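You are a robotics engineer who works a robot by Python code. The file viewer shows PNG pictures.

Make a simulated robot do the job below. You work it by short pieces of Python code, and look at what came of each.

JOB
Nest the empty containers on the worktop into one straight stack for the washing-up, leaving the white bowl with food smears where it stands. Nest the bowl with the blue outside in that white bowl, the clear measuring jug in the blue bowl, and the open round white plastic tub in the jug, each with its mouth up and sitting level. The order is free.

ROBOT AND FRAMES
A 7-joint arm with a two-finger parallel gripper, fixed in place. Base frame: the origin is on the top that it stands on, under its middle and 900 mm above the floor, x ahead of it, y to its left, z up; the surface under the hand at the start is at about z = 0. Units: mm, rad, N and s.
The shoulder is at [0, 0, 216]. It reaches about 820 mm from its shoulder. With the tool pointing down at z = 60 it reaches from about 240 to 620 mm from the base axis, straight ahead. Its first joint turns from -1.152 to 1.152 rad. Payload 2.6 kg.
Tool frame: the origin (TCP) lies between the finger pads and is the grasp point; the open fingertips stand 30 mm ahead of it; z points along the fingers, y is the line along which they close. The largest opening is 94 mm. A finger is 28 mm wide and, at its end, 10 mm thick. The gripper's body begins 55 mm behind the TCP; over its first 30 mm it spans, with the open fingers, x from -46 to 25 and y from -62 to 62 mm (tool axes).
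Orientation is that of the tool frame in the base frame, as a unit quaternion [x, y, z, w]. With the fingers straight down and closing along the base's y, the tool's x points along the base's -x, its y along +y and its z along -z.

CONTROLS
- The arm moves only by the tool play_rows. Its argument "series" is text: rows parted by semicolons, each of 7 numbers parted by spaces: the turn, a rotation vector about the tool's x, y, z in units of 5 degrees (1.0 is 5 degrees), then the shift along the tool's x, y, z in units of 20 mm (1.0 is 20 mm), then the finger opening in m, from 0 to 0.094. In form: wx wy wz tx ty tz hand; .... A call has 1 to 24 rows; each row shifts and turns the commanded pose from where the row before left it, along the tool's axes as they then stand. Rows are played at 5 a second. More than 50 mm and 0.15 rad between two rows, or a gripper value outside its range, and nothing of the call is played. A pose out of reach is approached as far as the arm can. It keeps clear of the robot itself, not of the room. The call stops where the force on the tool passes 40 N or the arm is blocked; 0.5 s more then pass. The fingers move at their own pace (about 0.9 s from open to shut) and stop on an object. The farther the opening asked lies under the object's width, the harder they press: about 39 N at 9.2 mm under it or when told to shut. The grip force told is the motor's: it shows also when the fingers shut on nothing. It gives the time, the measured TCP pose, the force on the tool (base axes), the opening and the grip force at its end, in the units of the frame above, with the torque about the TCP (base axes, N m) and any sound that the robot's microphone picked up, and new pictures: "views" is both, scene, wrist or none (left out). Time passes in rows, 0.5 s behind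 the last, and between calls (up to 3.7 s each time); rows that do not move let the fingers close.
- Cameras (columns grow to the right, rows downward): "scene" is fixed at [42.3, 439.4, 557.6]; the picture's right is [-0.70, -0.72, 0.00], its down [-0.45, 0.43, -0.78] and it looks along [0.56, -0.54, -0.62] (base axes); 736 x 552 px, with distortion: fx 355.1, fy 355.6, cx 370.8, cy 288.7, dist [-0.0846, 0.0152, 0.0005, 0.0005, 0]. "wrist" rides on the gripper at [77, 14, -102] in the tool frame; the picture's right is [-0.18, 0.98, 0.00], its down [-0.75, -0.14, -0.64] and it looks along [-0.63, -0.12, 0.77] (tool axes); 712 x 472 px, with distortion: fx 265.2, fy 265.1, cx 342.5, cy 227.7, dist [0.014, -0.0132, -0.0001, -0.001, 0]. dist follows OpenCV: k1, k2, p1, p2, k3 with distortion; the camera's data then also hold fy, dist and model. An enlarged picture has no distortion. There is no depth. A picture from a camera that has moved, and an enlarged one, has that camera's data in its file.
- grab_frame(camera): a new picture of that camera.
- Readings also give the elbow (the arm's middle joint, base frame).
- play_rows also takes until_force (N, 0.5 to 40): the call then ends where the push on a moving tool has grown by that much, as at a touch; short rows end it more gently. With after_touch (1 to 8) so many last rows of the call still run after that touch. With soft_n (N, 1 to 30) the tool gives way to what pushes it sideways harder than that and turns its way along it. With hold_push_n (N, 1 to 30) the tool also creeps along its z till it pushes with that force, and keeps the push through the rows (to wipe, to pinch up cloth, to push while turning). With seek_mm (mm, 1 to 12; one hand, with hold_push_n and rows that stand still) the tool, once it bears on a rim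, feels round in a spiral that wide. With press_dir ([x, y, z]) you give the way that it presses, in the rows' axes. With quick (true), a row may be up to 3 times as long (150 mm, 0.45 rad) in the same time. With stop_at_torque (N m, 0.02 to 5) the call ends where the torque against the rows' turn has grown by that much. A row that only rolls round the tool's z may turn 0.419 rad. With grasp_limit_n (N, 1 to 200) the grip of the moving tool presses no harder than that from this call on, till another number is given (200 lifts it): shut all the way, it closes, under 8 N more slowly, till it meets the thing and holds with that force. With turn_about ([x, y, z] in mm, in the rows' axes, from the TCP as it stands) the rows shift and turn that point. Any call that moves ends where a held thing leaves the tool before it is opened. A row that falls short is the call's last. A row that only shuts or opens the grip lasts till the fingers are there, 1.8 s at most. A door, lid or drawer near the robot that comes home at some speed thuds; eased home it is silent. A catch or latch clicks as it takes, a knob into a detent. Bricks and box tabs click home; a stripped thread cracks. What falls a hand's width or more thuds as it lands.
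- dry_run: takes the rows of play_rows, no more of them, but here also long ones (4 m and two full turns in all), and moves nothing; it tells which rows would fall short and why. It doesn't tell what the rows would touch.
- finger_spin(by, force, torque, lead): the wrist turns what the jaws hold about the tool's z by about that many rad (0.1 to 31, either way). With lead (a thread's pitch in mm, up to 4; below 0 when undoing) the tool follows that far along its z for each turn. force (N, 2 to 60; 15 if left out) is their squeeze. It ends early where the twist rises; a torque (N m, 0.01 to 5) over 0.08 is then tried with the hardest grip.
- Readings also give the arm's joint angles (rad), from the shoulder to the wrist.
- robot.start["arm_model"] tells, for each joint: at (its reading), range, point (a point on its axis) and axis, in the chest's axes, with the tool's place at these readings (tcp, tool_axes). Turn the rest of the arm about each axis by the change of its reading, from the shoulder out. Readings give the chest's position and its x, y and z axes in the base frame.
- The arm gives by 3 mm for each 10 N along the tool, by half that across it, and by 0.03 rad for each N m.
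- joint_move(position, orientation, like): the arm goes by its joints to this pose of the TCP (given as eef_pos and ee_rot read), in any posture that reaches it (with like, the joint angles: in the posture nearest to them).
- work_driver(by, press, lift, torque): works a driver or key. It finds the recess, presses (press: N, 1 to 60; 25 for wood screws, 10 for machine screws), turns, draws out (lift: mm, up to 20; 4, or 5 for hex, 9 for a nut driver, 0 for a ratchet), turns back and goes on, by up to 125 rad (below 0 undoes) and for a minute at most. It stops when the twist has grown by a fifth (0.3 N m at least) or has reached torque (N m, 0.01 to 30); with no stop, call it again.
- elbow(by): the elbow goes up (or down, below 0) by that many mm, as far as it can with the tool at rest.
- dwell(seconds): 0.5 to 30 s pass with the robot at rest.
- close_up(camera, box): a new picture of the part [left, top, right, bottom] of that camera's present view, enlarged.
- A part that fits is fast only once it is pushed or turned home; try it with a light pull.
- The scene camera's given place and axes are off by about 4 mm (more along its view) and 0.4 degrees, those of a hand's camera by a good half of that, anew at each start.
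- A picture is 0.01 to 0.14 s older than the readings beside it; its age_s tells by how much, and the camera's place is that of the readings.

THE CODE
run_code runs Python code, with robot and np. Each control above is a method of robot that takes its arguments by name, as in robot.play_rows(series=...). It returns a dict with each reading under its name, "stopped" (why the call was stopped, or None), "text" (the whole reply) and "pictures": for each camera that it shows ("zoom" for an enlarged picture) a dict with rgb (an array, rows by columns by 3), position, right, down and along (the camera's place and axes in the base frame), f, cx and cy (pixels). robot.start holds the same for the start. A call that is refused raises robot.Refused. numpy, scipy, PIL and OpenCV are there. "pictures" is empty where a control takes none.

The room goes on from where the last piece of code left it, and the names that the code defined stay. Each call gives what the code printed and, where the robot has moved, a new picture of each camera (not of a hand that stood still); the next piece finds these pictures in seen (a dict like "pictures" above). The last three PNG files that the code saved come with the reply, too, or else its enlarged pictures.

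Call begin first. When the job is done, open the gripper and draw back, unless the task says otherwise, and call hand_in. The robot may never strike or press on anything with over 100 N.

Request:
begin()

```text
The code runs in /workdir/runs/start0.
t: 0.0
eef_pos: [421.6, 46.7, 335.3]
ee_rot: [0.0, 1.0, 0.0, 0.0]
force: [0.1, 0.2, -0.8]
ft_torque: [0.03, 0.04, -0.01]
width: 94.0
gripper_force: 0.1
joint angles: [-0.093, 0.29, 0.023, 1.271, -0.63, 1.925, -0.508]
elbow: [114.4, 10.0, 505.5]
chest position: [-0.1, -0.2, 214.9]
chest axes: [[1.0, 0.0, 0.0], [0.0, 1.0, 0.0], [0.0, 0.0, 1.0]]
at 0 s; pictures: scene, wrist
```

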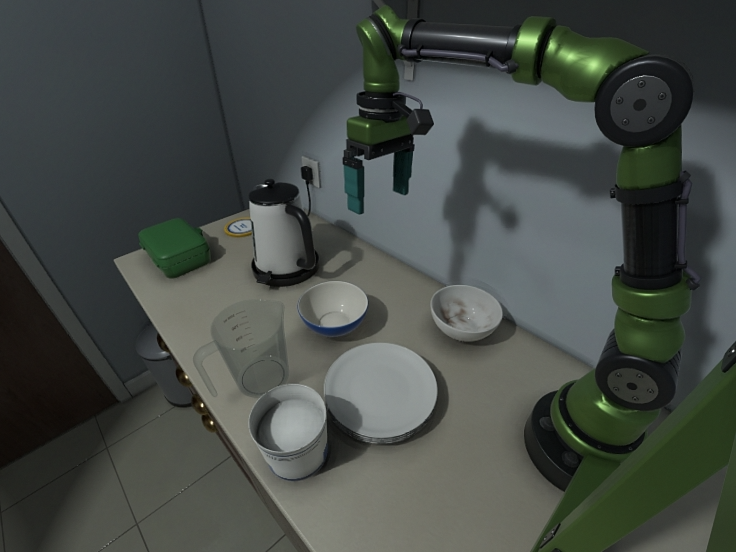

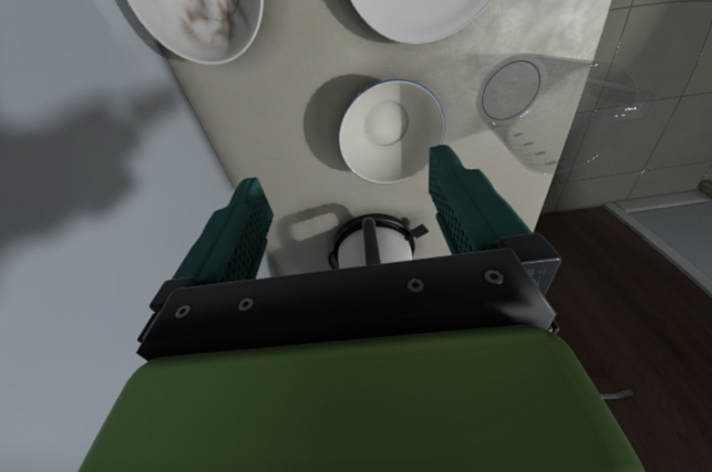

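```python
print(robot.start.keys())
for k,v in robot.start.items():
    if k!='pictures': print(k, v)
for c,p in robot.start['pictures'].items():
    print(c,{k:v for k,v in p.items() if k!='rgb'})
r=robot.close_up(camera='scene', box=[180,260,400,490])
r2=robot.close_up(camera='scene', box=[280,240,520,420])
print(r['text'])
```

```text
dict_keys(['stopped', 'text', 't', 'eef_pos', 'ee_rot', 'force', 'ft_torque', 'width', 'gripper_force', 'joint angles', 'elbow', 'chest position', 'chest axes', 'pictures', 'arm_model'])
stopped None
text t: 0.0
eef_pos: [421.6, 46.7, 335.3]
ee_rot: [0.0, 1.0, 0.0, 0.0]
force: [0.1, 0.2, -0.8]
ft_torque: [0.03, 0.04, -0.01]
width: 94.0
gripper_force: 0.1
joint angles: [-0.093, 0.29, 0.023, 1.271, -0.63, 1.925, -0.508]
elbow: [114.4, 10.0, 505.5]
chest position: [-0.1, -0.2, 214.9]
chest axes: [[1.0, 0.0, 0.0], [0.0, 1.0, 0.0], [0.0, 0.0, 1.0]]
t 0.0
eef_pos [421.6, 46.7, 335.3]
ee_rot [0.0, 1.0, 0.0, 0.0]
force [0.1, 0.2, -0.8]
ft_torque [0.03, 0.04, -0.01]
width 94.0
gripper_force 0.1
joint angles [-0.093, 0.29, 0.023, 1.271, -0.63, 1.925, -0.508]
elbow [114.4, 10.0, 505.5]
chest position [-0.1, -0.2, 214.9]
chest axes [[1.0, 0.0, 0.0], [0.0, 1.0, 0.0], [0.0, 0.0, 1.0]]
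arm_model {'at': [-0.0925, 0.29007, 0.02321, 1.27077, -0.62954, 1.9251, -0.50824], 'range': [[-1.11701, 1.11701], [-1.46608, 2.05949], [-2.56563, 2.56563], [0.03491, 2.56563], [-2.86234, 2.86234], [-2.86234, 2.86234], [-3.00197, 3.00197]], 'point': [[0.0, 0.0, -116.0], [0.0, 0.0, 0.0], [26.5, 2.5, 89.1], [114.7, 11.3, 289.1], [213.0, 22.4, 317.9], [422.4, 46.6, 320.0], [422.4, 46.6, 255.0]], 'axis': [[0.0, 0.0, -1.0], [-0.0924, 0.9957, 0.0], [0.2848, 0.0264, 0.9582], [-0.1145, 0.9934, 0.0066], [0.9934, 0.1145, 0.01], [0.4214, 0.7565, -0.5002], [0.0, 0.0, -1.0]], 'slides': [False, False, False, False, False, False, False], 'tcp': [422.4, 46.6, 120.0], 'tool_axes': [[-1.0, 0.0, 0.0], [0.0, 1.0, 0.0], [0.0, 0.0, -1.0]]}
scene {'position': array([ 42.3, 439.4, 557.6]), 'right': array([-0.6972, -0.7169,  0.    ]), 'down': array([-0.4473,  0.435 , -0.7814]), 'along': array([ 0.5602, -0.5448, -0.624 ]), 'f': 355.1, 'cx': 370.8, 'cy': 288.7, 'fy': 355.6, 'dist': array([-0.0846,  0.0152,  0.0005,  0.0005,  0.    ]), 'model': 'radial', 'age_s': 0.029}
wrist {'position': array([345.7,  59.2, 437.7]), 'right': array([ 1.847e-01,  9.828e-01, -9.000e-04]), 'down': array([ 0.7539, -0.1412,  0.6416]), 'along': array([ 0.6304, -0.1192, -0.767 ]), 'f': 265.2, 'cx': 342.5, 'cy': 227.7, 'fy': 265.1, 'dist': array([ 0.014 , -0.0132, -0.0001, -0.001 ,  0.    ]), 'model': 'radial', 'age_s': 0.041}
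2.28 times; it has an f, cx and cy of its own
at 0 s; pictures: 002_zoom.png, 003_zoom.png
```

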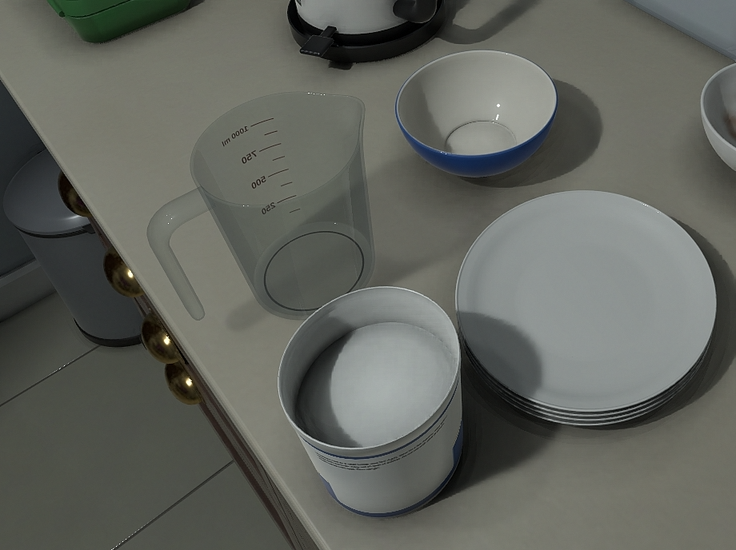

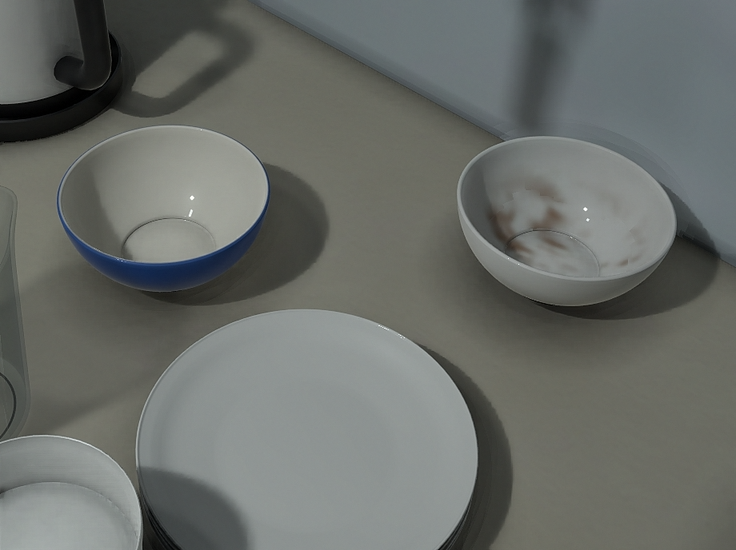

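```python
import cv2, pickle
from PIL import Image
from scipy.spatial.transform import Rotation as Rot
from scipy.optimize import least_squares
Z={}
for n,b in dict(tub=[225,370,365,490],jug=[180,285,320,405],blue=[285,270,385,345],white=[417,275,517,350]).items():
    r=robot.close_up(camera='scene', box=b)
    Z[n]=r['pictures']['zoom']
    print(n,{k:v for k,v in Z[n].items() if k!='rgb'}, Z[n]['rgb'].shape)
    Image.fromarray(Z[n]['rgb']).save(f'z_{n}.png') if n!='white' else None
```

```text
tub {'position': array([ 42.3, 439.4, 557.6]), 'right': array([-0.6972, -0.7169,  0.    ]), 'down': array([-0.4473,  0.435 , -0.7814]), 'along': array([ 0.5602, -0.5448, -0.624 ]), 'f': 1527.8, 'cx': 707.4, 'cy': -350.8, 'age_s': 0.029} (550, 736, 3)
jug {'position': array([ 42.3, 439.4, 557.6]), 'right': array([-0.6972, -0.7169,  0.    ]), 'down': array([-0.4473,  0.435 , -0.7814]), 'along': array([ 0.5602, -0.5448, -0.624 ]), 'f': 1577.0, 'cx': 919.3, 'cy': 17.2, 'age_s': 0.029} (550, 736, 3)
blue {'position': array([ 42.3, 439.4, 557.6]), 'right': array([-0.6972, -0.7169,  0.    ]), 'down': array([-0.4473,  0.435 , -0.7814]), 'along': array([ 0.5602, -0.5448, -0.624 ]), 'f': 2590.5, 'cx': 631.3, 'cy': 137.0, 'age_s': 0.029} (550, 736, 3)
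white {'position': array([ 42.3, 439.4, 557.6]), 'right': array([-0.6972, -0.7169,  0.    ]), 'down': array([-0.4473,  0.435 , -0.7814]), 'along': array([ 0.5602, -0.5448, -0.624 ]), 'f': 2554.6, 'cx': -333.3, 'cy': 101.7, 'age_s': 0.029} (550, 736, 3)
at 0 s; pictures: z_tub.png, z_jug.png, z_blue.png
```

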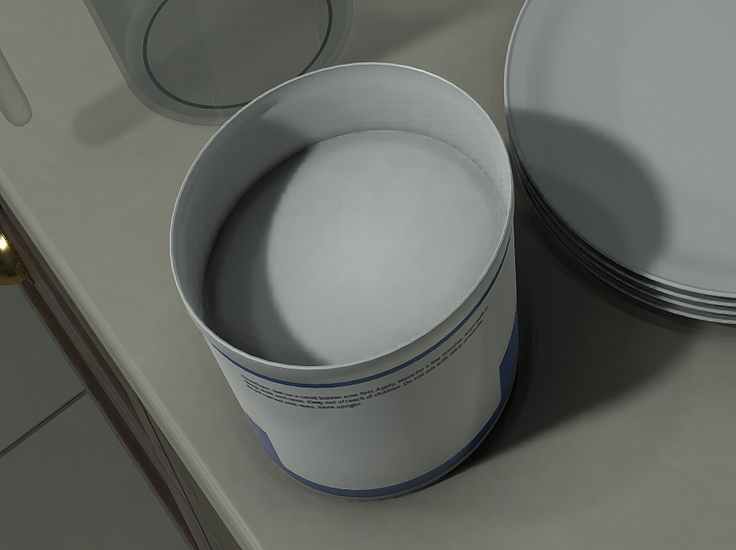

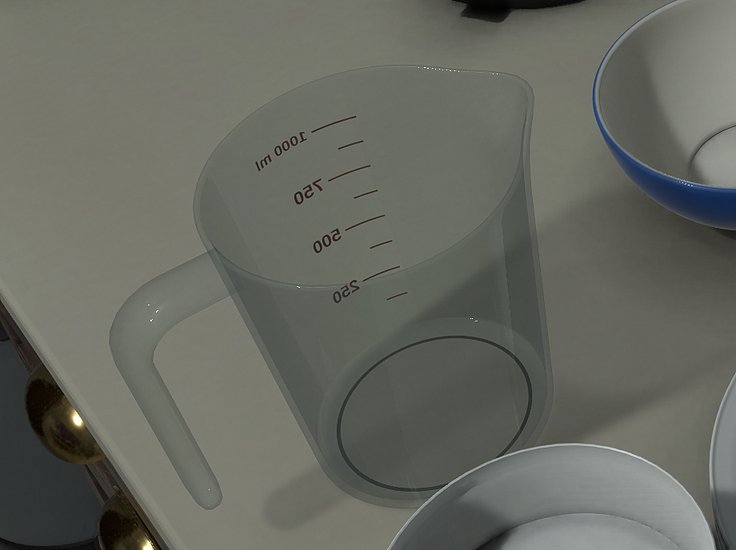

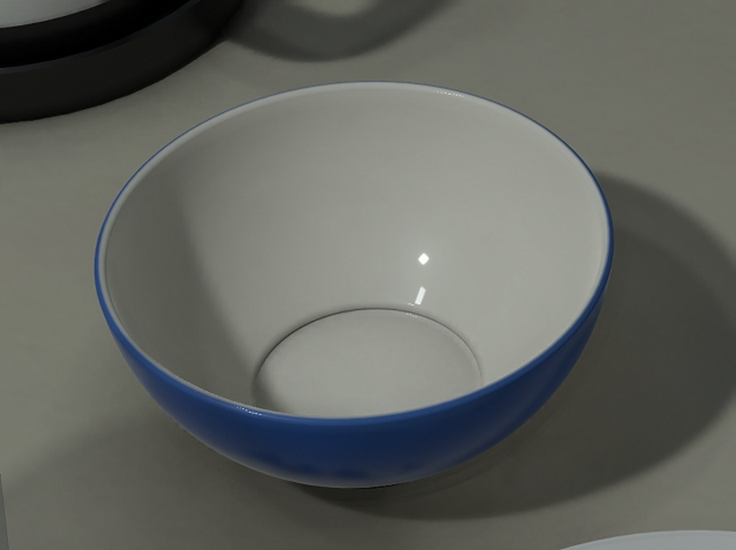

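```python
def ray(p,uv):
    uv=np.atleast_2d(np.array(uv,float))
    fx=p['f']; fy=p.get('fy',fx)
    if 'dist' in p and p['dist'] is not None:
        K=np.array([[fx,0,p['cx']],[0,fy,p['cy']],[0,0,1]])
        n=cv2.undistortPointsIter(uv.reshape(-1,1,2),K,np.array(p['dist'],float),None,None,(cv2.TERM_CRITERIA_COUNT|cv2.TERM_CRITERIA_EPS,50,1e-9)).reshape(-1,2)
    else:
        n=np.c_[(uv[:,0]-p['cx'])/fx,(uv[:,1]-p['cy'])/fy]
    d=n[:,:1]*np.array(p['right'])+n[:,1:]*np.array(p['down'])+np.array(p['along'])
    return d/np.linalg.norm(d,axis=1,keepdims=True)
def onz(p,uv,z):
    d=ray(p,uv); o=np.array(p['position'])
    return o+d*((z-o[2])/d[:,2])[:,None]
def proj(p,X):
    X=np.atleast_2d(np.array(X,float))-np.array(p['position'])
    c=np.c_[X@np.array(p['right']),X@np.array(p['down']),X@np.array(p['along'])]
    x=c[:,0]/c[:,2]; y=c[:,1]/c[:,2]
    if 'dist' in p and p['dist'] is not None:
        k1,k2,p1,p2,k3=p['dist']; r2=x*x+y*y; s=1+k1*r2+k2*r2**2+k3*r2**3
        x,y=x*s+2*p1*x*y+p2*(r2+2*x*x), y*s+p1*(r2+2*y*y)+2*p2*x*y
    return np.c_[p['f']*x+p['cx'],p.get('fy',p['f'])*y+p['cy']]
def fitc(P):
    A=np.c_[2*P[:,0],2*P[:,1],np.ones(len(P))]; b=(P[:,:2]**2).sum(1)
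    s=np.linalg.lstsq(A,b,rcond=None)[0]; r=np.sqrt(s[2]+s[0]**2+s[1]**2)
    return s[:2],r,np.std(np.linalg.norm(P[:,:2]-s[:2],axis=1))
def circ(c,r,z,n=180):
    t=np.linspace(0,2*np.pi,n); return np.c_[c[0]+r*np.cos(t),c[1]+r*np.sin(t),np.full(n,z)]
S0=robot.start['pictures']['scene']; W0=robot.start['pictures']['wrist']
bl=[(95,265),(130,172),(230,110),(370,81),(500,103),(590,170),(613,240),(590,312),(500,385),(340,424),(200,395),(120,335)]
for z in (50,60,70,80): print('blue',z,fitc(onz(Z['blue'],bl,z)), fitc(onz(W0,[(339,135),(392,79),(446,125),(385,183),(355,97),(430,93),(355,171)],z)))
tb=[(170,250),(205,145),(290,80),(375,62),(460,88),(505,145),(514,195),(490,270),(420,335),(310,368),(220,342),(182,300)]
for z in (80,100,120,140): print('tub',z,fitc(onz(Z['tub'],tb,z)))
print('tub base',fitc(onz(Z['tub'],[(280,468),(320,495),(365,502),(420,490),(470,455),(500,415)],0)))
jg=[(194,210),(215,150),(290,90),(380,65),(500,210),(430,262),(320,288),(240,273),(205,243)]
for z in (120,140,160): print('jug',z,fitc(onz(Z['jug'],jg,z)))
print('jug base ring',fitc(onz(Z['jug'],[(338,430),(360,378),(410,345),(465,337),(515,355),(531,390),(515,435),(400,490),(355,470)],3)))
print('plates', fitc(onz(S0,[(324,388),(380,343),(438,387),(385,437),(340,358),(423,360),(340,421)],35)))
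print('white', fitc(onz(S0,[(431,303),(462,285),(502,314),(475,333),(443,323),(488,292)],65)))
Image.fromarray(Z['white']['rgb']).save('z_white.png')
```

```text
blue 50 (array([520.70173162,  89.29440254]), np.float64(77.4198238243361), np.float64(0.5976429777960378)) (array([506.11574568, 102.20452737]), np.float64(76.96756714233776), np.float64(1.223121989076533))
blue 60 (array([511.27695361,  96.19167594]), np.float64(75.89461058902683), np.float64(0.585869081464211)) (array([501.97812005, 101.09530562]), np.float64(74.98233198262365), np.float64(1.191573833568204))
blue 70 (array([501.85217561, 103.08894933]), np.float64(74.36939735371695), np.float64(0.5740951851324275)) (array([497.84049442,  99.98608387]), np.float64(72.99709682290714), np.float64(1.16002567805991))
blue 80 (array([492.4273976 , 109.98622272]), np.float64(72.84418411840652), np.float64(0.5623212888006414)) (array([493.70286879,  98.87686211]), np.float64(71.01186166318787), np.float64(1.1284775225516153))
tub 80 (array([339.38919745, 325.21633802]), np.float64(57.94808814444419), np.float64(0.3319526529962478))
tub 100 (array([326.94827629, 329.99789841]), np.float64(55.52145128747214), np.float64(0.31805178813049184))
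tub 120 (array([314.50735512, 334.77945879]), np.float64(53.09481443050101), np.float64(0.30415092326474946))
tub 140 (array([302.06643395, 339.56101918]), np.float64(50.66817757353064), np.float64(0.29025005839897283))
tub base (array([322.70827711, 332.43320008]), np.float64(47.83169266817027), np.float64(0.0902599437284368))
jug 120 (array([520.62596671, 282.11617233]), np.float64(63.582253458317766), np.float64(0.14440519157735507))
jug 140 (array([498.76463368, 289.30464709]), np.float64(60.67630037521465), np.float64(0.13780531993306766))
jug 160 (array([476.90330065, 296.49312184]), np.float64(57.770347292113016), np.float64(0.13120544828871872))
jug base ring (array([491.79227838, 292.61971234]), np.float64(40.26748478663269), np.float64(0.45265421716166954))
plates (array([303.62206772, 159.82436079]), np.float64(99.32965386083873), np.float64(0.9541244899614714))
white (array([300.5670476 , -92.34093068]), np.float64(75.02584132665463), np.float64(1.1969010798517816))
at 0 s; pictures: z_white.png
```

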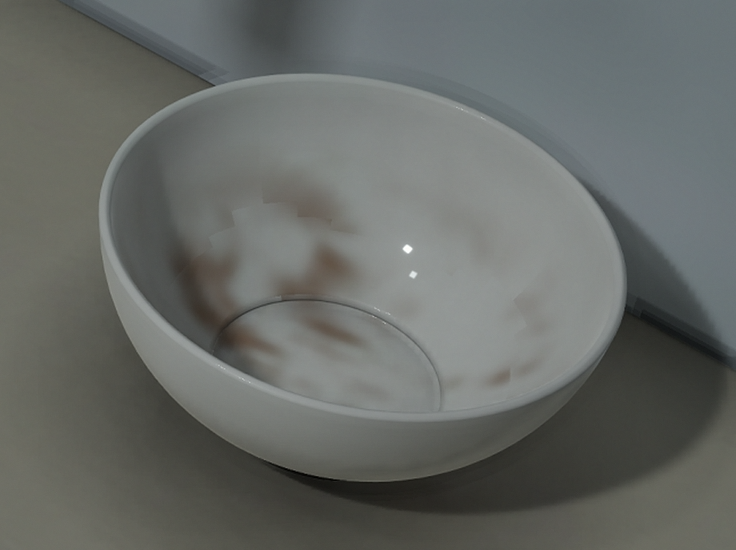

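```python
ST={'r':robot.start,'w':0.094}
def pose(r=None):
    r=r or ST['r']; return np.array(r['eef_pos'],float), Rot.from_quat(r['ee_rot'])
RD=Rot.from_quat([0,1,0,0])
def down(yaw_deg=0): return Rot.from_euler('z',yaw_deg,degrees=True)*RD
def mkrows(p0,R0,wps,w):
    rows=[]; p,R=p0,R0
    for q,Q,*ww in wps:
        rv=(R.inv()*Q).as_rotvec()/np.radians(5); t=R.inv().apply(q-p)/20
        rows.append(' '.join(f'{x:.5f}' for x in (*rv,*t))+f' {(ww[0] if ww else w):.4f}'); p,R=q,Q
    return rows
def interp(p0,R0,p1,R1,step=30,astep=0.11,smooth=True,nmin=1):
    d=np.linalg.norm(p1-p0); rv=(R0.inv()*R1).as_rotvec(); a=np.linalg.norm(rv)
    k=1.5 if smooth else 1
    n=int(max(nmin,np.ceil(k*d/step),np.ceil(k*a/astep)))
    s=np.arange(1,n+1)/n
    if smooth: s=s*s*(3-2*s)
    return [(p0+(p1-p0)*u,R0*Rot.from_rotvec(rv*u)) for u in s]
def show(r):
    print({k:(np.round(r[k],3).tolist() if k!='stopped' else r[k]) for k in ('t','eef_pos','ee_rot','force','ft_torque','width','gripper_force','stopped') if k in r})
    extra=[l for l in r['text'].split('\n') if not l.startswith(('t:','eef_pos','ee_rot','force:','ft_torque','width','gripper_force','chest','at '))]
    print('   ',' | '.join(extra))
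def goto(p1,R1=None,w=None,step=40,astep=0.13,smooth=True,quiet=False,nmin=1,**kw):
    p0,R0=pose(); R1=R0 if R1 is None else R1; p1=np.array(p1,float)
    if w is not None: ST['w']=w
    rows=mkrows(p0,R0,interp(p0,R0,p1,R1,step,astep,smooth,nmin),ST['w'])
    for i in range(0,len(rows),24):
        r=robot.play_rows(series='; '.join(rows[i:i+24]),**kw); ST['r']=r
        if r['stopped']: break
    if not quiet: show(r)
    return r
def dry(p1,R1,p0=None,R0=None):
    if p0 is None: p0,R0=pose()
    rows=mkrows(p0,R0,[(np.array(p1,float),R1)],ST['w'])
    return robot.dry_run(series='; '.join(rows))['text']
def hand(w,n=3,**kw):
    ST['w']=w
    r=robot.play_rows(series='; '.join([f'0 0 0 0 0 0 {w:.4f}']*n),**kw); ST['r']=r; show(r); return r
print('wall',onz(S0,[(400,262),(517,325),(560,352)],0))
print('kettle',fitc(onz(S0,[(251,268),(285,288),(319,262),(265,283),(308,280)],0)))
print(dry([380,300,270],down(0)))
r=goto([380,300,270],down(0))
```

```text
wall [[ 571.46433807 -188.47756593    0.        ]
 [ 218.43788564 -192.8540787     0.        ]
 [ 113.14327673 -184.16092086    0.        ]]
kettle (array([776.35124007,  51.05616901]), np.float64(92.75274288561947), np.float64(4.170696510748976))
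every row is in reach
{'t': 2.4, 'eef_pos': [381.0, 301.4, 269.8], 'ee_rot': [0.0, 1.0, -0.001, 0.0], 'force': [-0.1, -0.8, 0.3], 'ft_torque': [0.0, -0.01, 0.0], 'width': 94.0, 'gripper_force': 0.0, 'stopped': None}
    joint angles: [-0.559, 0.508, 0.178, 1.171, -0.637, 1.773, 0.175] | elbow: [145.2, 92.6, 474.4] | joints allow a turn about the tool's z of: [3.142, -3.316]
at 2 s; pictures: scene, wrist
```

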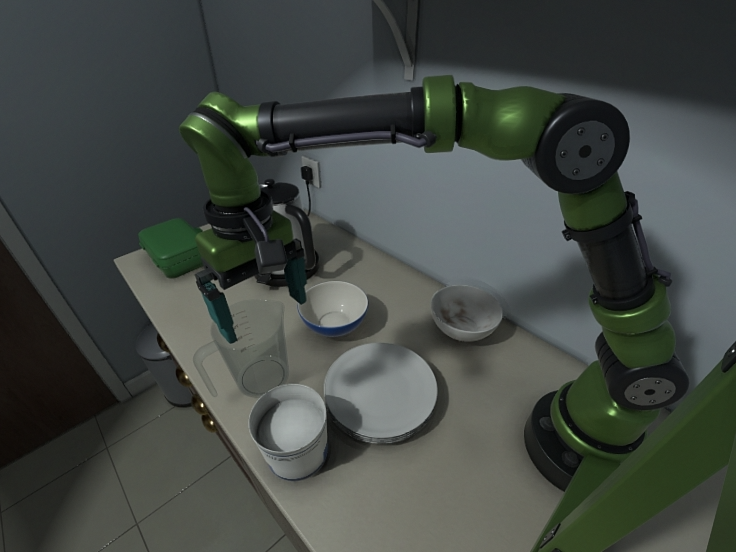

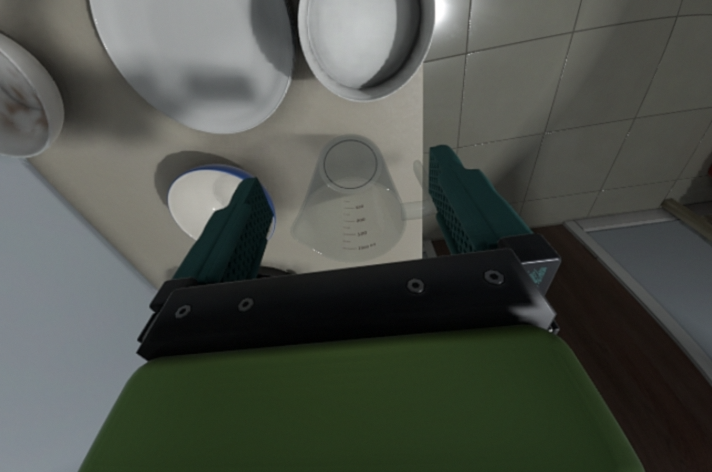

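```python
V={}
def snap(name,box=None):
    r=robot.grab_frame(camera='wrist'); V[name]=r['pictures']['wrist']
    if box is not None:
        z=robot.close_up(camera='wrist',box=box)['pictures']['zoom']; V[name+'_z']=z
        Image.fromarray(z['rgb']).save(f'{name}_z.png')
    return V[name]
snap('a',[250,110,460,280])
goto([290,320,230],down(0))
snap('b',[200,0,480,190])
```

```text
{'t': 3.7, 'eef_pos': [290.0, 318.0, 230.4], 'ee_rot': [0.0, 1.0, 0.0, 0.001], 'force': [-0.2, 0.9, 0.2], 'ft_torque': [-0.02, -0.02, 0.0], 'width': 94.0, 'gripper_force': 0.2, 'stopped': None}
    joint angles: [-0.653, 0.337, 0.232, 1.555, -0.515, 1.492, 0.463] | elbow: [100.1, 81.9, 498.4] | joints allow a turn about the tool's z of: [2.618, -3.665]
at 4 s; pictures: scene, wrist, a_z.png, b_z.png
```

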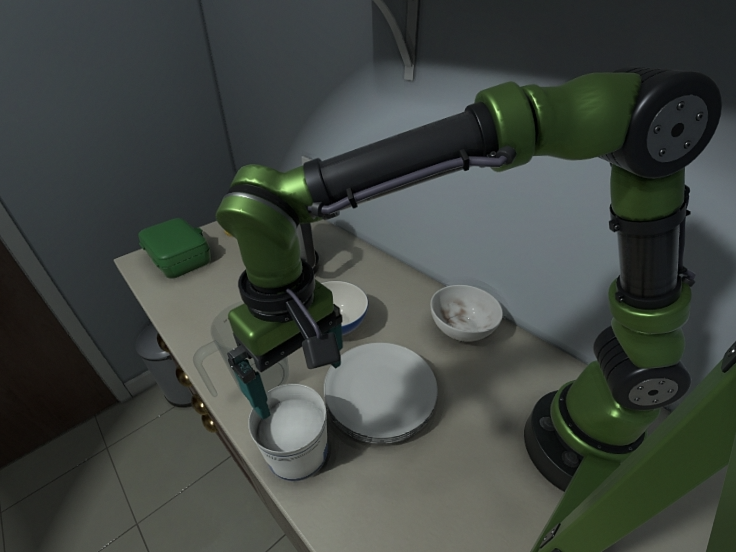

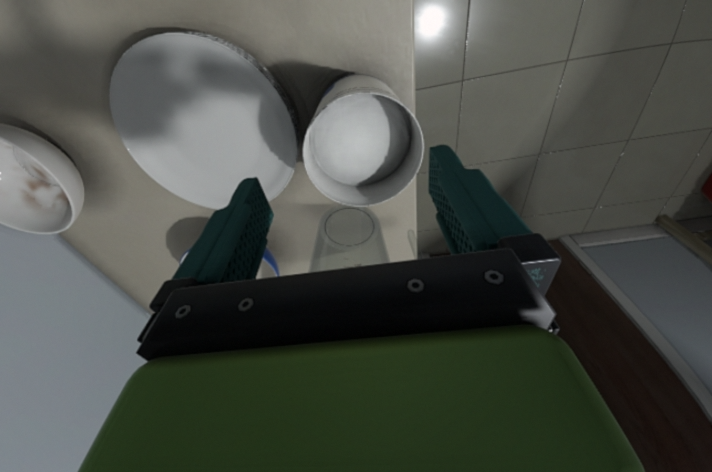

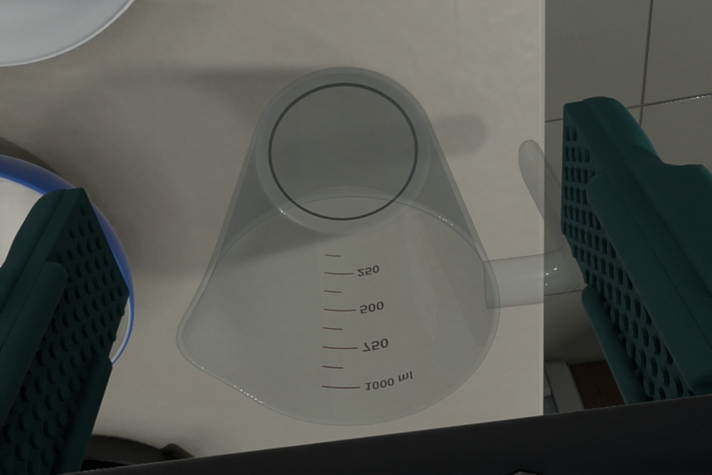

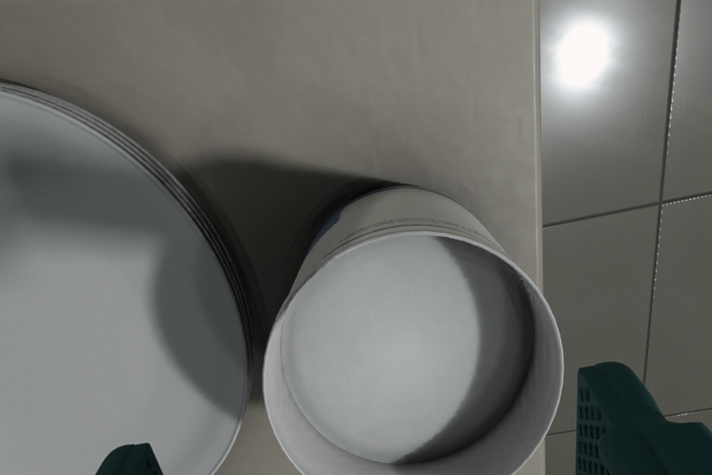

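```python
snap('b2',[280,60,450,220])
goto([290,150,260],down(0),quiet=True)
snap('c')
goto([440,100,220],down(0),quiet=True)
snap('d',[260,60,450,210])
goto([300,-40,250],down(0),quiet=True)
goto([270,-60,220],down(0))
snap('e',[190,30,420,210])
```

```text
{'t': 10.3, 'eef_pos': [268.2, -59.9, 220.6], 'ee_rot': [0.0, 1.0, 0.0, 0.001], 'force': [-0.4, 0.2, 0.4], 'ft_torque': [0.02, -0.02, -0.01], 'width': 94.0, 'gripper_force': 0.0, 'stopped': None}
    joint angles: [0.012, -0.148, -0.187, 2.154, -0.405, 1.337, -0.562] | elbow: [-17.9, -3.0, 527.1] | joints allow a turn about the tool's z of: [3.665, -2.443]
at 10 s; pictures: scene, wrist, b2_z.png, d_z.png, e_z.png
```

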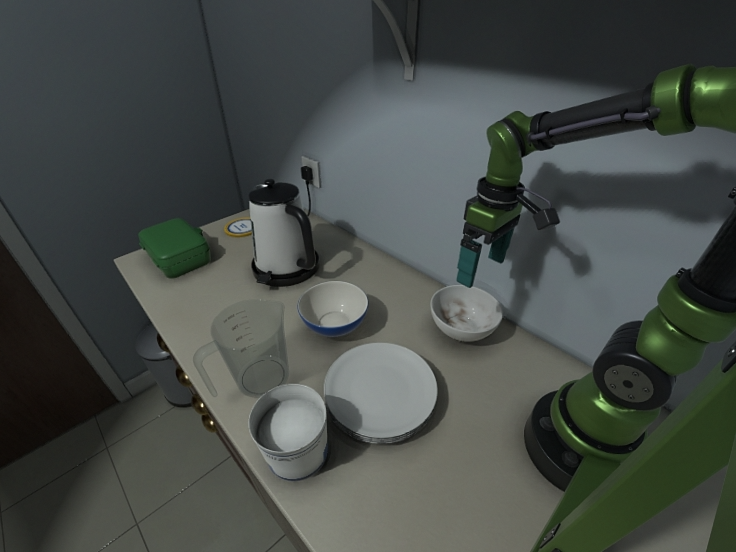

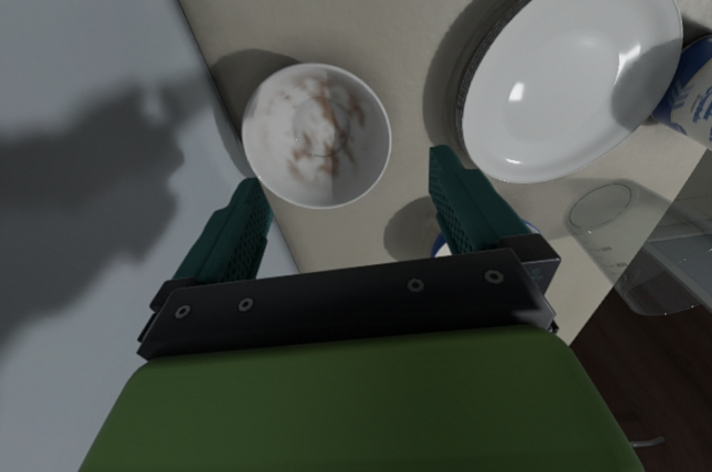

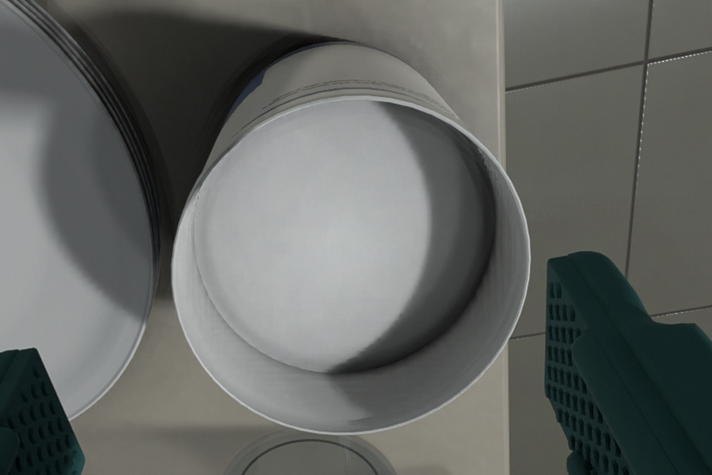

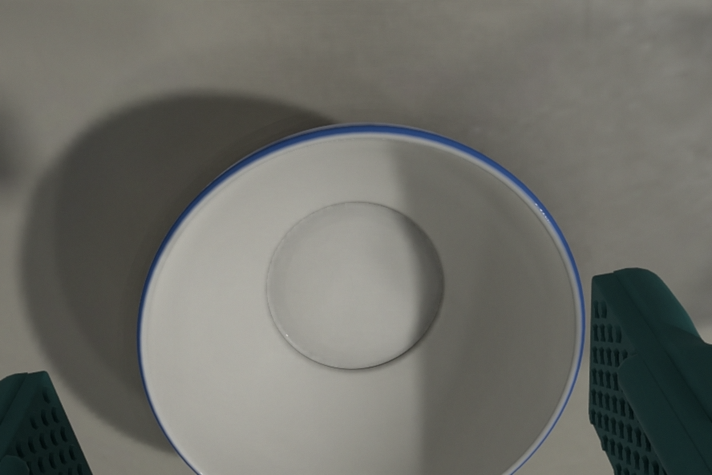

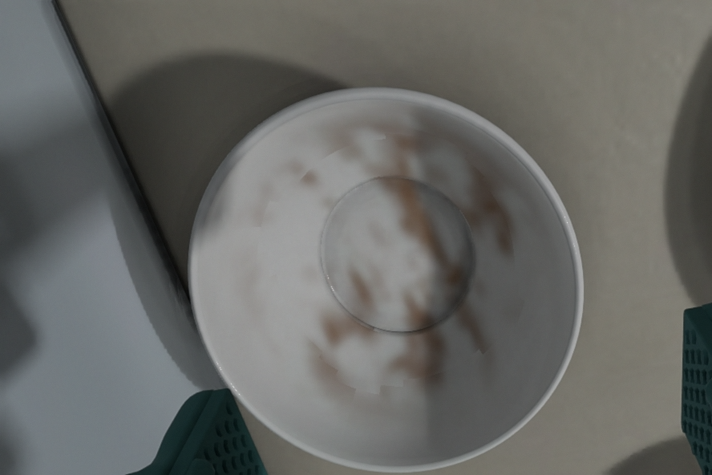

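```python
def jfit(obs,x0):
    def res(x):
        out=[]
        for p,uv in obs:
            P=onz(p,uv,x[3]); out+=list(np.linalg.norm(P[:,:2]-x[:2],axis=1)-x[2])
        return np.array(out)
    s=least_squares(res,x0); return np.round(s.x,1), round(float(np.std(s.fun)),2)
wh_s=[(99,210),(120,140),(200,88),(300,73),(420,89),(540,150),(610,230),(627,290),(605,350),(540,402),(430,421),(300,403),(180,335),(120,270)]
wh_w=[(189,270),(205,190),(270,115),(375,87),(470,110),(550,180),(583,285),(560,385),(490,450),(390,473),(290,443),(215,365)]
print('white rim',jfit([(Z['white'],wh_s),(V['e_z'],wh_w)],[300,-92,75,65]))
print('white floor',jfit([(Z['white'],[(215,340),(245,310),(305,298),(370,314),(420,350),(440,395)]),(V['e_z'],[(321,250),(340,198),(392,176),(450,199),(474,255),(455,310),(400,333),(345,310)])],[300,-92,35,8]))
bl_w=[(137,335),(155,255),(220,175),(355,126),(480,153),(560,230),(585,320),(565,405),(515,472),(190,467),(150,400)]
print('blue rim',jfit([(Z['blue'],bl),(V['d_z'],bl_w)],[500,100,75,65]))
print('blue floor',jfit([(Z['blue'],[(254,380),(290,332),(370,308),(440,322),(480,370)]),(V['d_z'],[(266,290),(290,228),(355,201),(420,225),(444,285),(420,342),(355,369),(290,343)])],[500,100,35,8]))
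tb_w=[(171,270),(195,185),(260,120),(355,96),(450,118),(510,180),(531,260),(505,345),(440,410),(340,435),(250,410),(190,345)]
print('tub rim',jfit([(Z['tub'],tb),(V['b2_z'],tb_w)],[322,332,55,105]))
print('tub floor',jfit([(Z['tub'],[(203,280),(225,215),(290,155),(375,129),(450,146),(495,195)]),(V['b2_z'],[(194,230),(215,305),(270,355),(335,373),(410,356),(470,300),(496,220)])],[322,332,50,70]))
jg_w=[(215,265),(270,212),(345,196),(420,207),(475,245),(499,310),(480,370),(420,414),(350,426),(290,416)]
print('jug rim',jfit([(Z['jug'],jg),(V['a_z'],jg_w)],[492,292,60,145]))
print('jug ring',jfit([(Z['jug'],[(338,430),(360,378),(410,345),(465,337),(515,355),(531,390),(515,435),(400,490),(355,470)]),(V['a_z'],[(270,152),(290,105),(345,84),(398,104),(417,150),(397,198),(343,219),(290,199)])],[492,292,40,3]))
def tri(obs):
    A=np.zeros((3,3)); b=np.zeros(3)
    for p,uv in obs:
        d=ray(p,uv)[0]; M=np.eye(3)-np.outer(d,d); A+=M; b+=M@np.array(p['position'])
    X=np.linalg.solve(A,b)
    return np.round(X,1),[round(float(np.linalg.norm(np.cross(X-np.array(p['position']),ray(p,uv)[0]))),1) for p,uv in obs]
print('spout',tri([(Z['jug'],(529,82)),(V['a_z'],(178,345))]))
print('handle tip',tri([(Z['jug'],(210,500)),(V['a_z'],(529,148))]))
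print('handle root',tri([(Z['jug'],(222,270)),(V['a_z'],(487,285))]))
print('wall',onz(V['e_z'],[(55,0),(120,160),(185,300)],0))
print('edge',onz(V['b2_z'],[(503,10),(506,150),(508,450)],0))
```

```text
white rim (array([298.2, -90. ,  74.6,  67.2]), 1.53)
white floor (array([298.7, -90.3,  34.9,   7.5]), 1.45)
blue rim (array([502.2, 101.7,  74.4,  68.6]), 1.03)
blue floor (array([501.3, 102.5,  34.5,  11.2]), 0.87)
tub rim (array([320.6, 331.5,  54.3, 108. ]), 1.05)
tub floor (array([321.8, 331.7,  50.5,  72. ]), 1.56)
jug rim (array([488.4, 292.1,  58.8, 148.5]), 1.17)
jug ring (array([485.9, 293.4,  39.7,   9.4]), 1.01)
spout (array([476.9, 226.3, 158.3]), [0.4, 0.4])
handle tip (array([484.5, 384.9,  37.8]), [1.4, 1.4])
handle root (array([492.7, 348.7, 131.5]), [2.1, 2.1])
wall [[ 183.05113074 -193.54936879    0.        ]
 [ 237.39972752 -196.11310061    0.        ]
 [ 299.20195508 -195.20796916    0.        ]]
edge [[274.07996708 399.53756538   0.        ]
 [323.25600947 400.05337332   0.        ]
 [475.08560726 399.37673185   0.        ]]
at 10 s; pictures: none, as the robot has not moved
```

```python
z=robot.close_up(camera='scene',box=[430,170,570,300])['pictures']['zoom']; Z['hand0']=z
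Image.fromarray(z['rgb']).save('hand0.png')
z=robot.close_up(camera='scene',box=[330,0,560,150])['pictures']['zoom']; Z['shelf']=z
Image.fromarray(np.clip(z['rgb']*1.8,0,255).astype(np.uint8)).save('shelf.png')
d=ray(S0,(410,78))[0]; print(S0['position']+d*(-195-439.4)/d[1])
d=ray(S0,(412,0))[0]; print(S0['position']+d*(-195-439.4)/d[1])
Rl=Rot.from_euler('x',-70,degrees=True)*down(-90)
print(Rl.as_matrix().round(2))
print(dry([380,120,350],Rl,np.array([380,120,300.]),down(0)) if False else dry([380,120,350],Rl))
```

```text
[ 578.67657027 -195.          453.77067672]
[ 583.92618776 -195.          588.040387  ]
[[-0.    1.    0.  ]
 [ 0.34  0.   -0.94]
 [-0.94 -0.   -0.34]]
every row is in reach
at 10 s; pictures: scene, wrist, hand0.png, shelf.png
```

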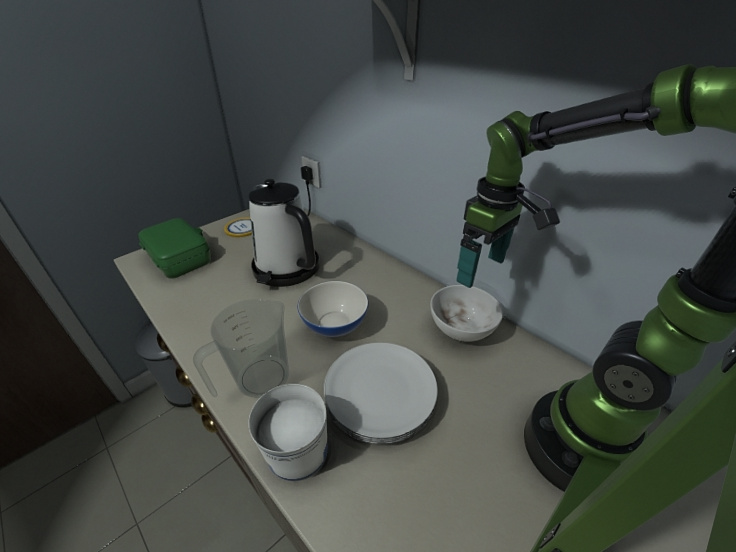

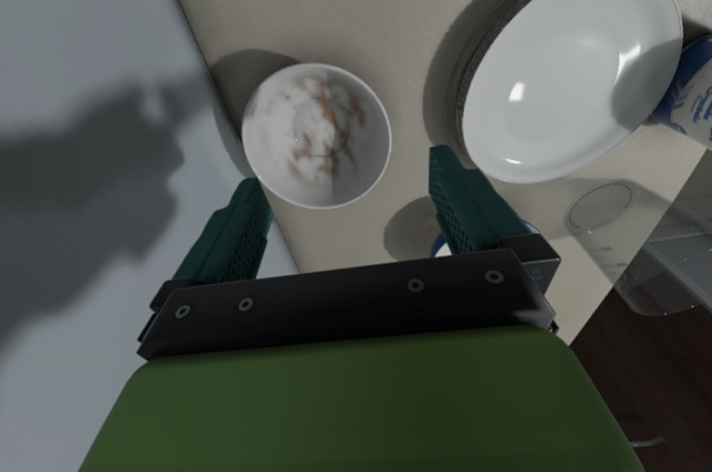

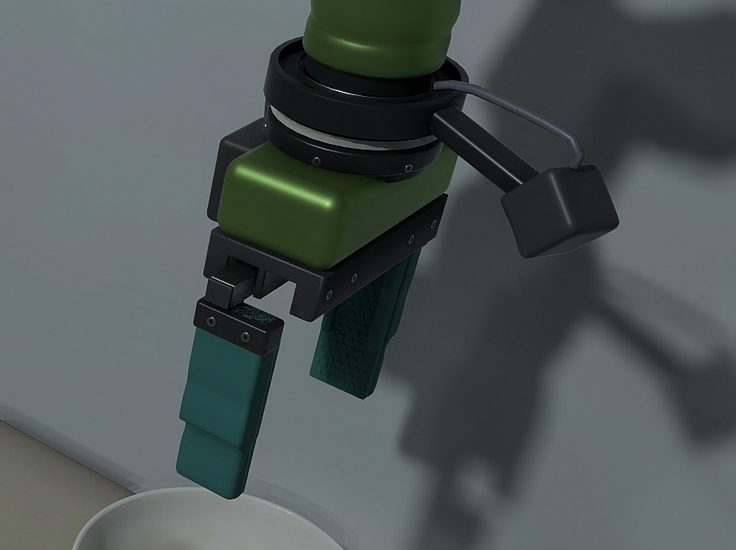

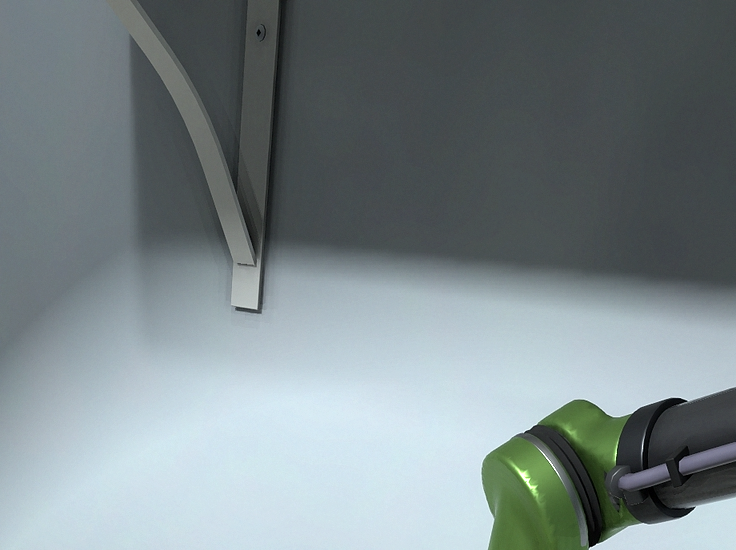

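```python
goto([330,60,270],down(0),quiet=True)
goto([330,20,250],down(-60),quiet=True); snap('f')
goto([420,200,280],down(-90),quiet=True); snap('g')
r=goto([400,120,340],Rl); snap('h')
for k in 'fg': Image.fromarray(V[k]['rgb']).save(k+'.png')
```

```text
{'t': 19.9, 'eef_pos': [400.4, 119.5, 341.6], 'ee_rot': [0.577, 0.582, -0.405, 0.405], 'force': [-0.1, 0.1, 0.3], 'ft_torque': [-0.06, 0.01, 0.02], 'width': 94.0, 'gripper_force': 0.1, 'stopped': None}
    joint angles: [-0.916, 0.63, -0.436, 1.216, -1.827, 2.52, 0.969] | elbow: [132.4, 150.4, 451.8] | joints allow a turn about the tool's z of: [2.094, -4.014]
at 20 s; pictures: scene, wrist, f.png, g.png
```

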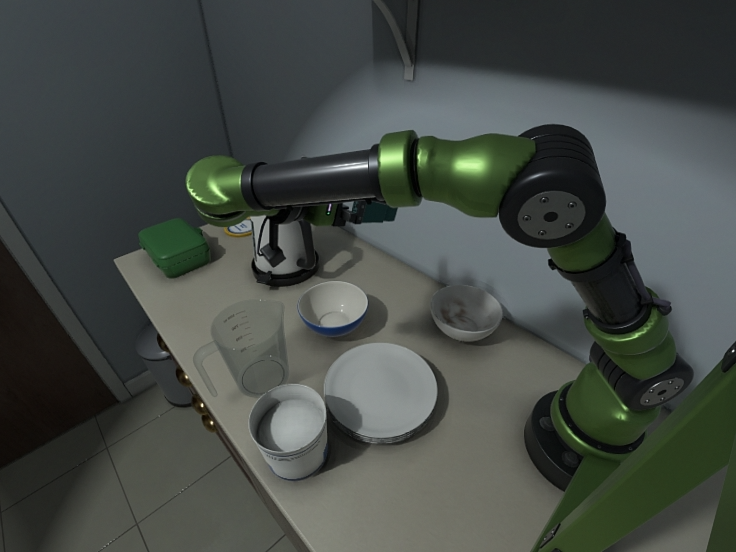

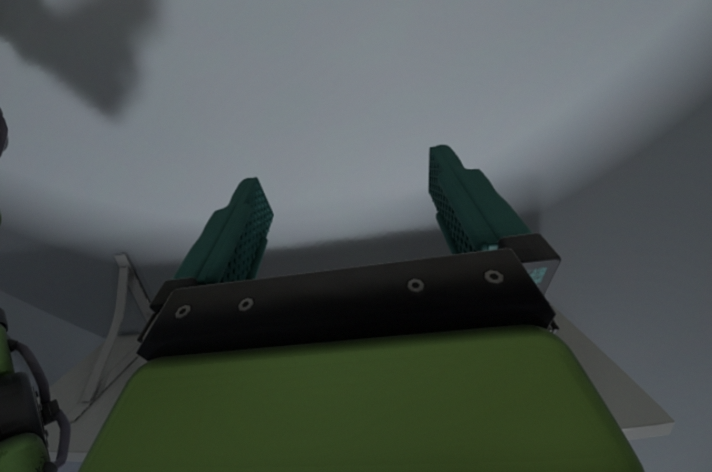

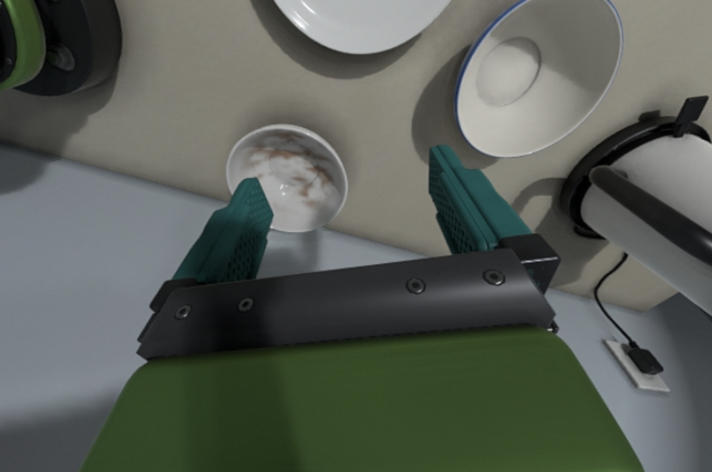

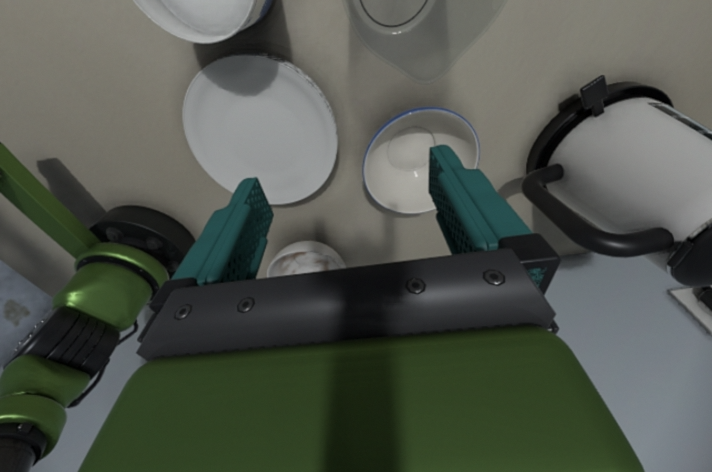

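```python
def ony(p,uv,y):
    d=ray(p,uv); o=np.array(p['position']); return o+d*((y-o[1])/d[:,1])[:,None]
h=V['h']
print('bracket foot/top',ony(h,[(121,255),(112,337),(140,335),(555,312)],-195).round())
zs=ony(h,[(112,337)],-195)[0,2]
print('shelf front',onz(h,[(673,422),(625,428),(70,452),(84,403)],zs).round())
goto([420,200,290],down(-90),quiet=True)
goto([410,340,280],down(-90),quiet=True); snap('i')
goto([470,330,250],down(-90),quiet=True); snap('j',[250,20,520,220])
goto([330,360,230],down(-90),quiet=True); snap('k',[250,20,520,220])
Image.fromarray(V['i']['rgb']).save('i.png')
```

```text
bracket foot/top [[ -68. -195.  449.]
 [-184. -195.  634.]
 [-116. -195.  636.]
 [ 728. -195.  682.]]
shelf front [[692.  43. 634.]
 [643.  42. 634.]
 [-23.  40. 634.]
 [-80. -35. 634.]]
at 27 s; pictures: scene, wrist, j_z.png, k_z.png, i.png
```

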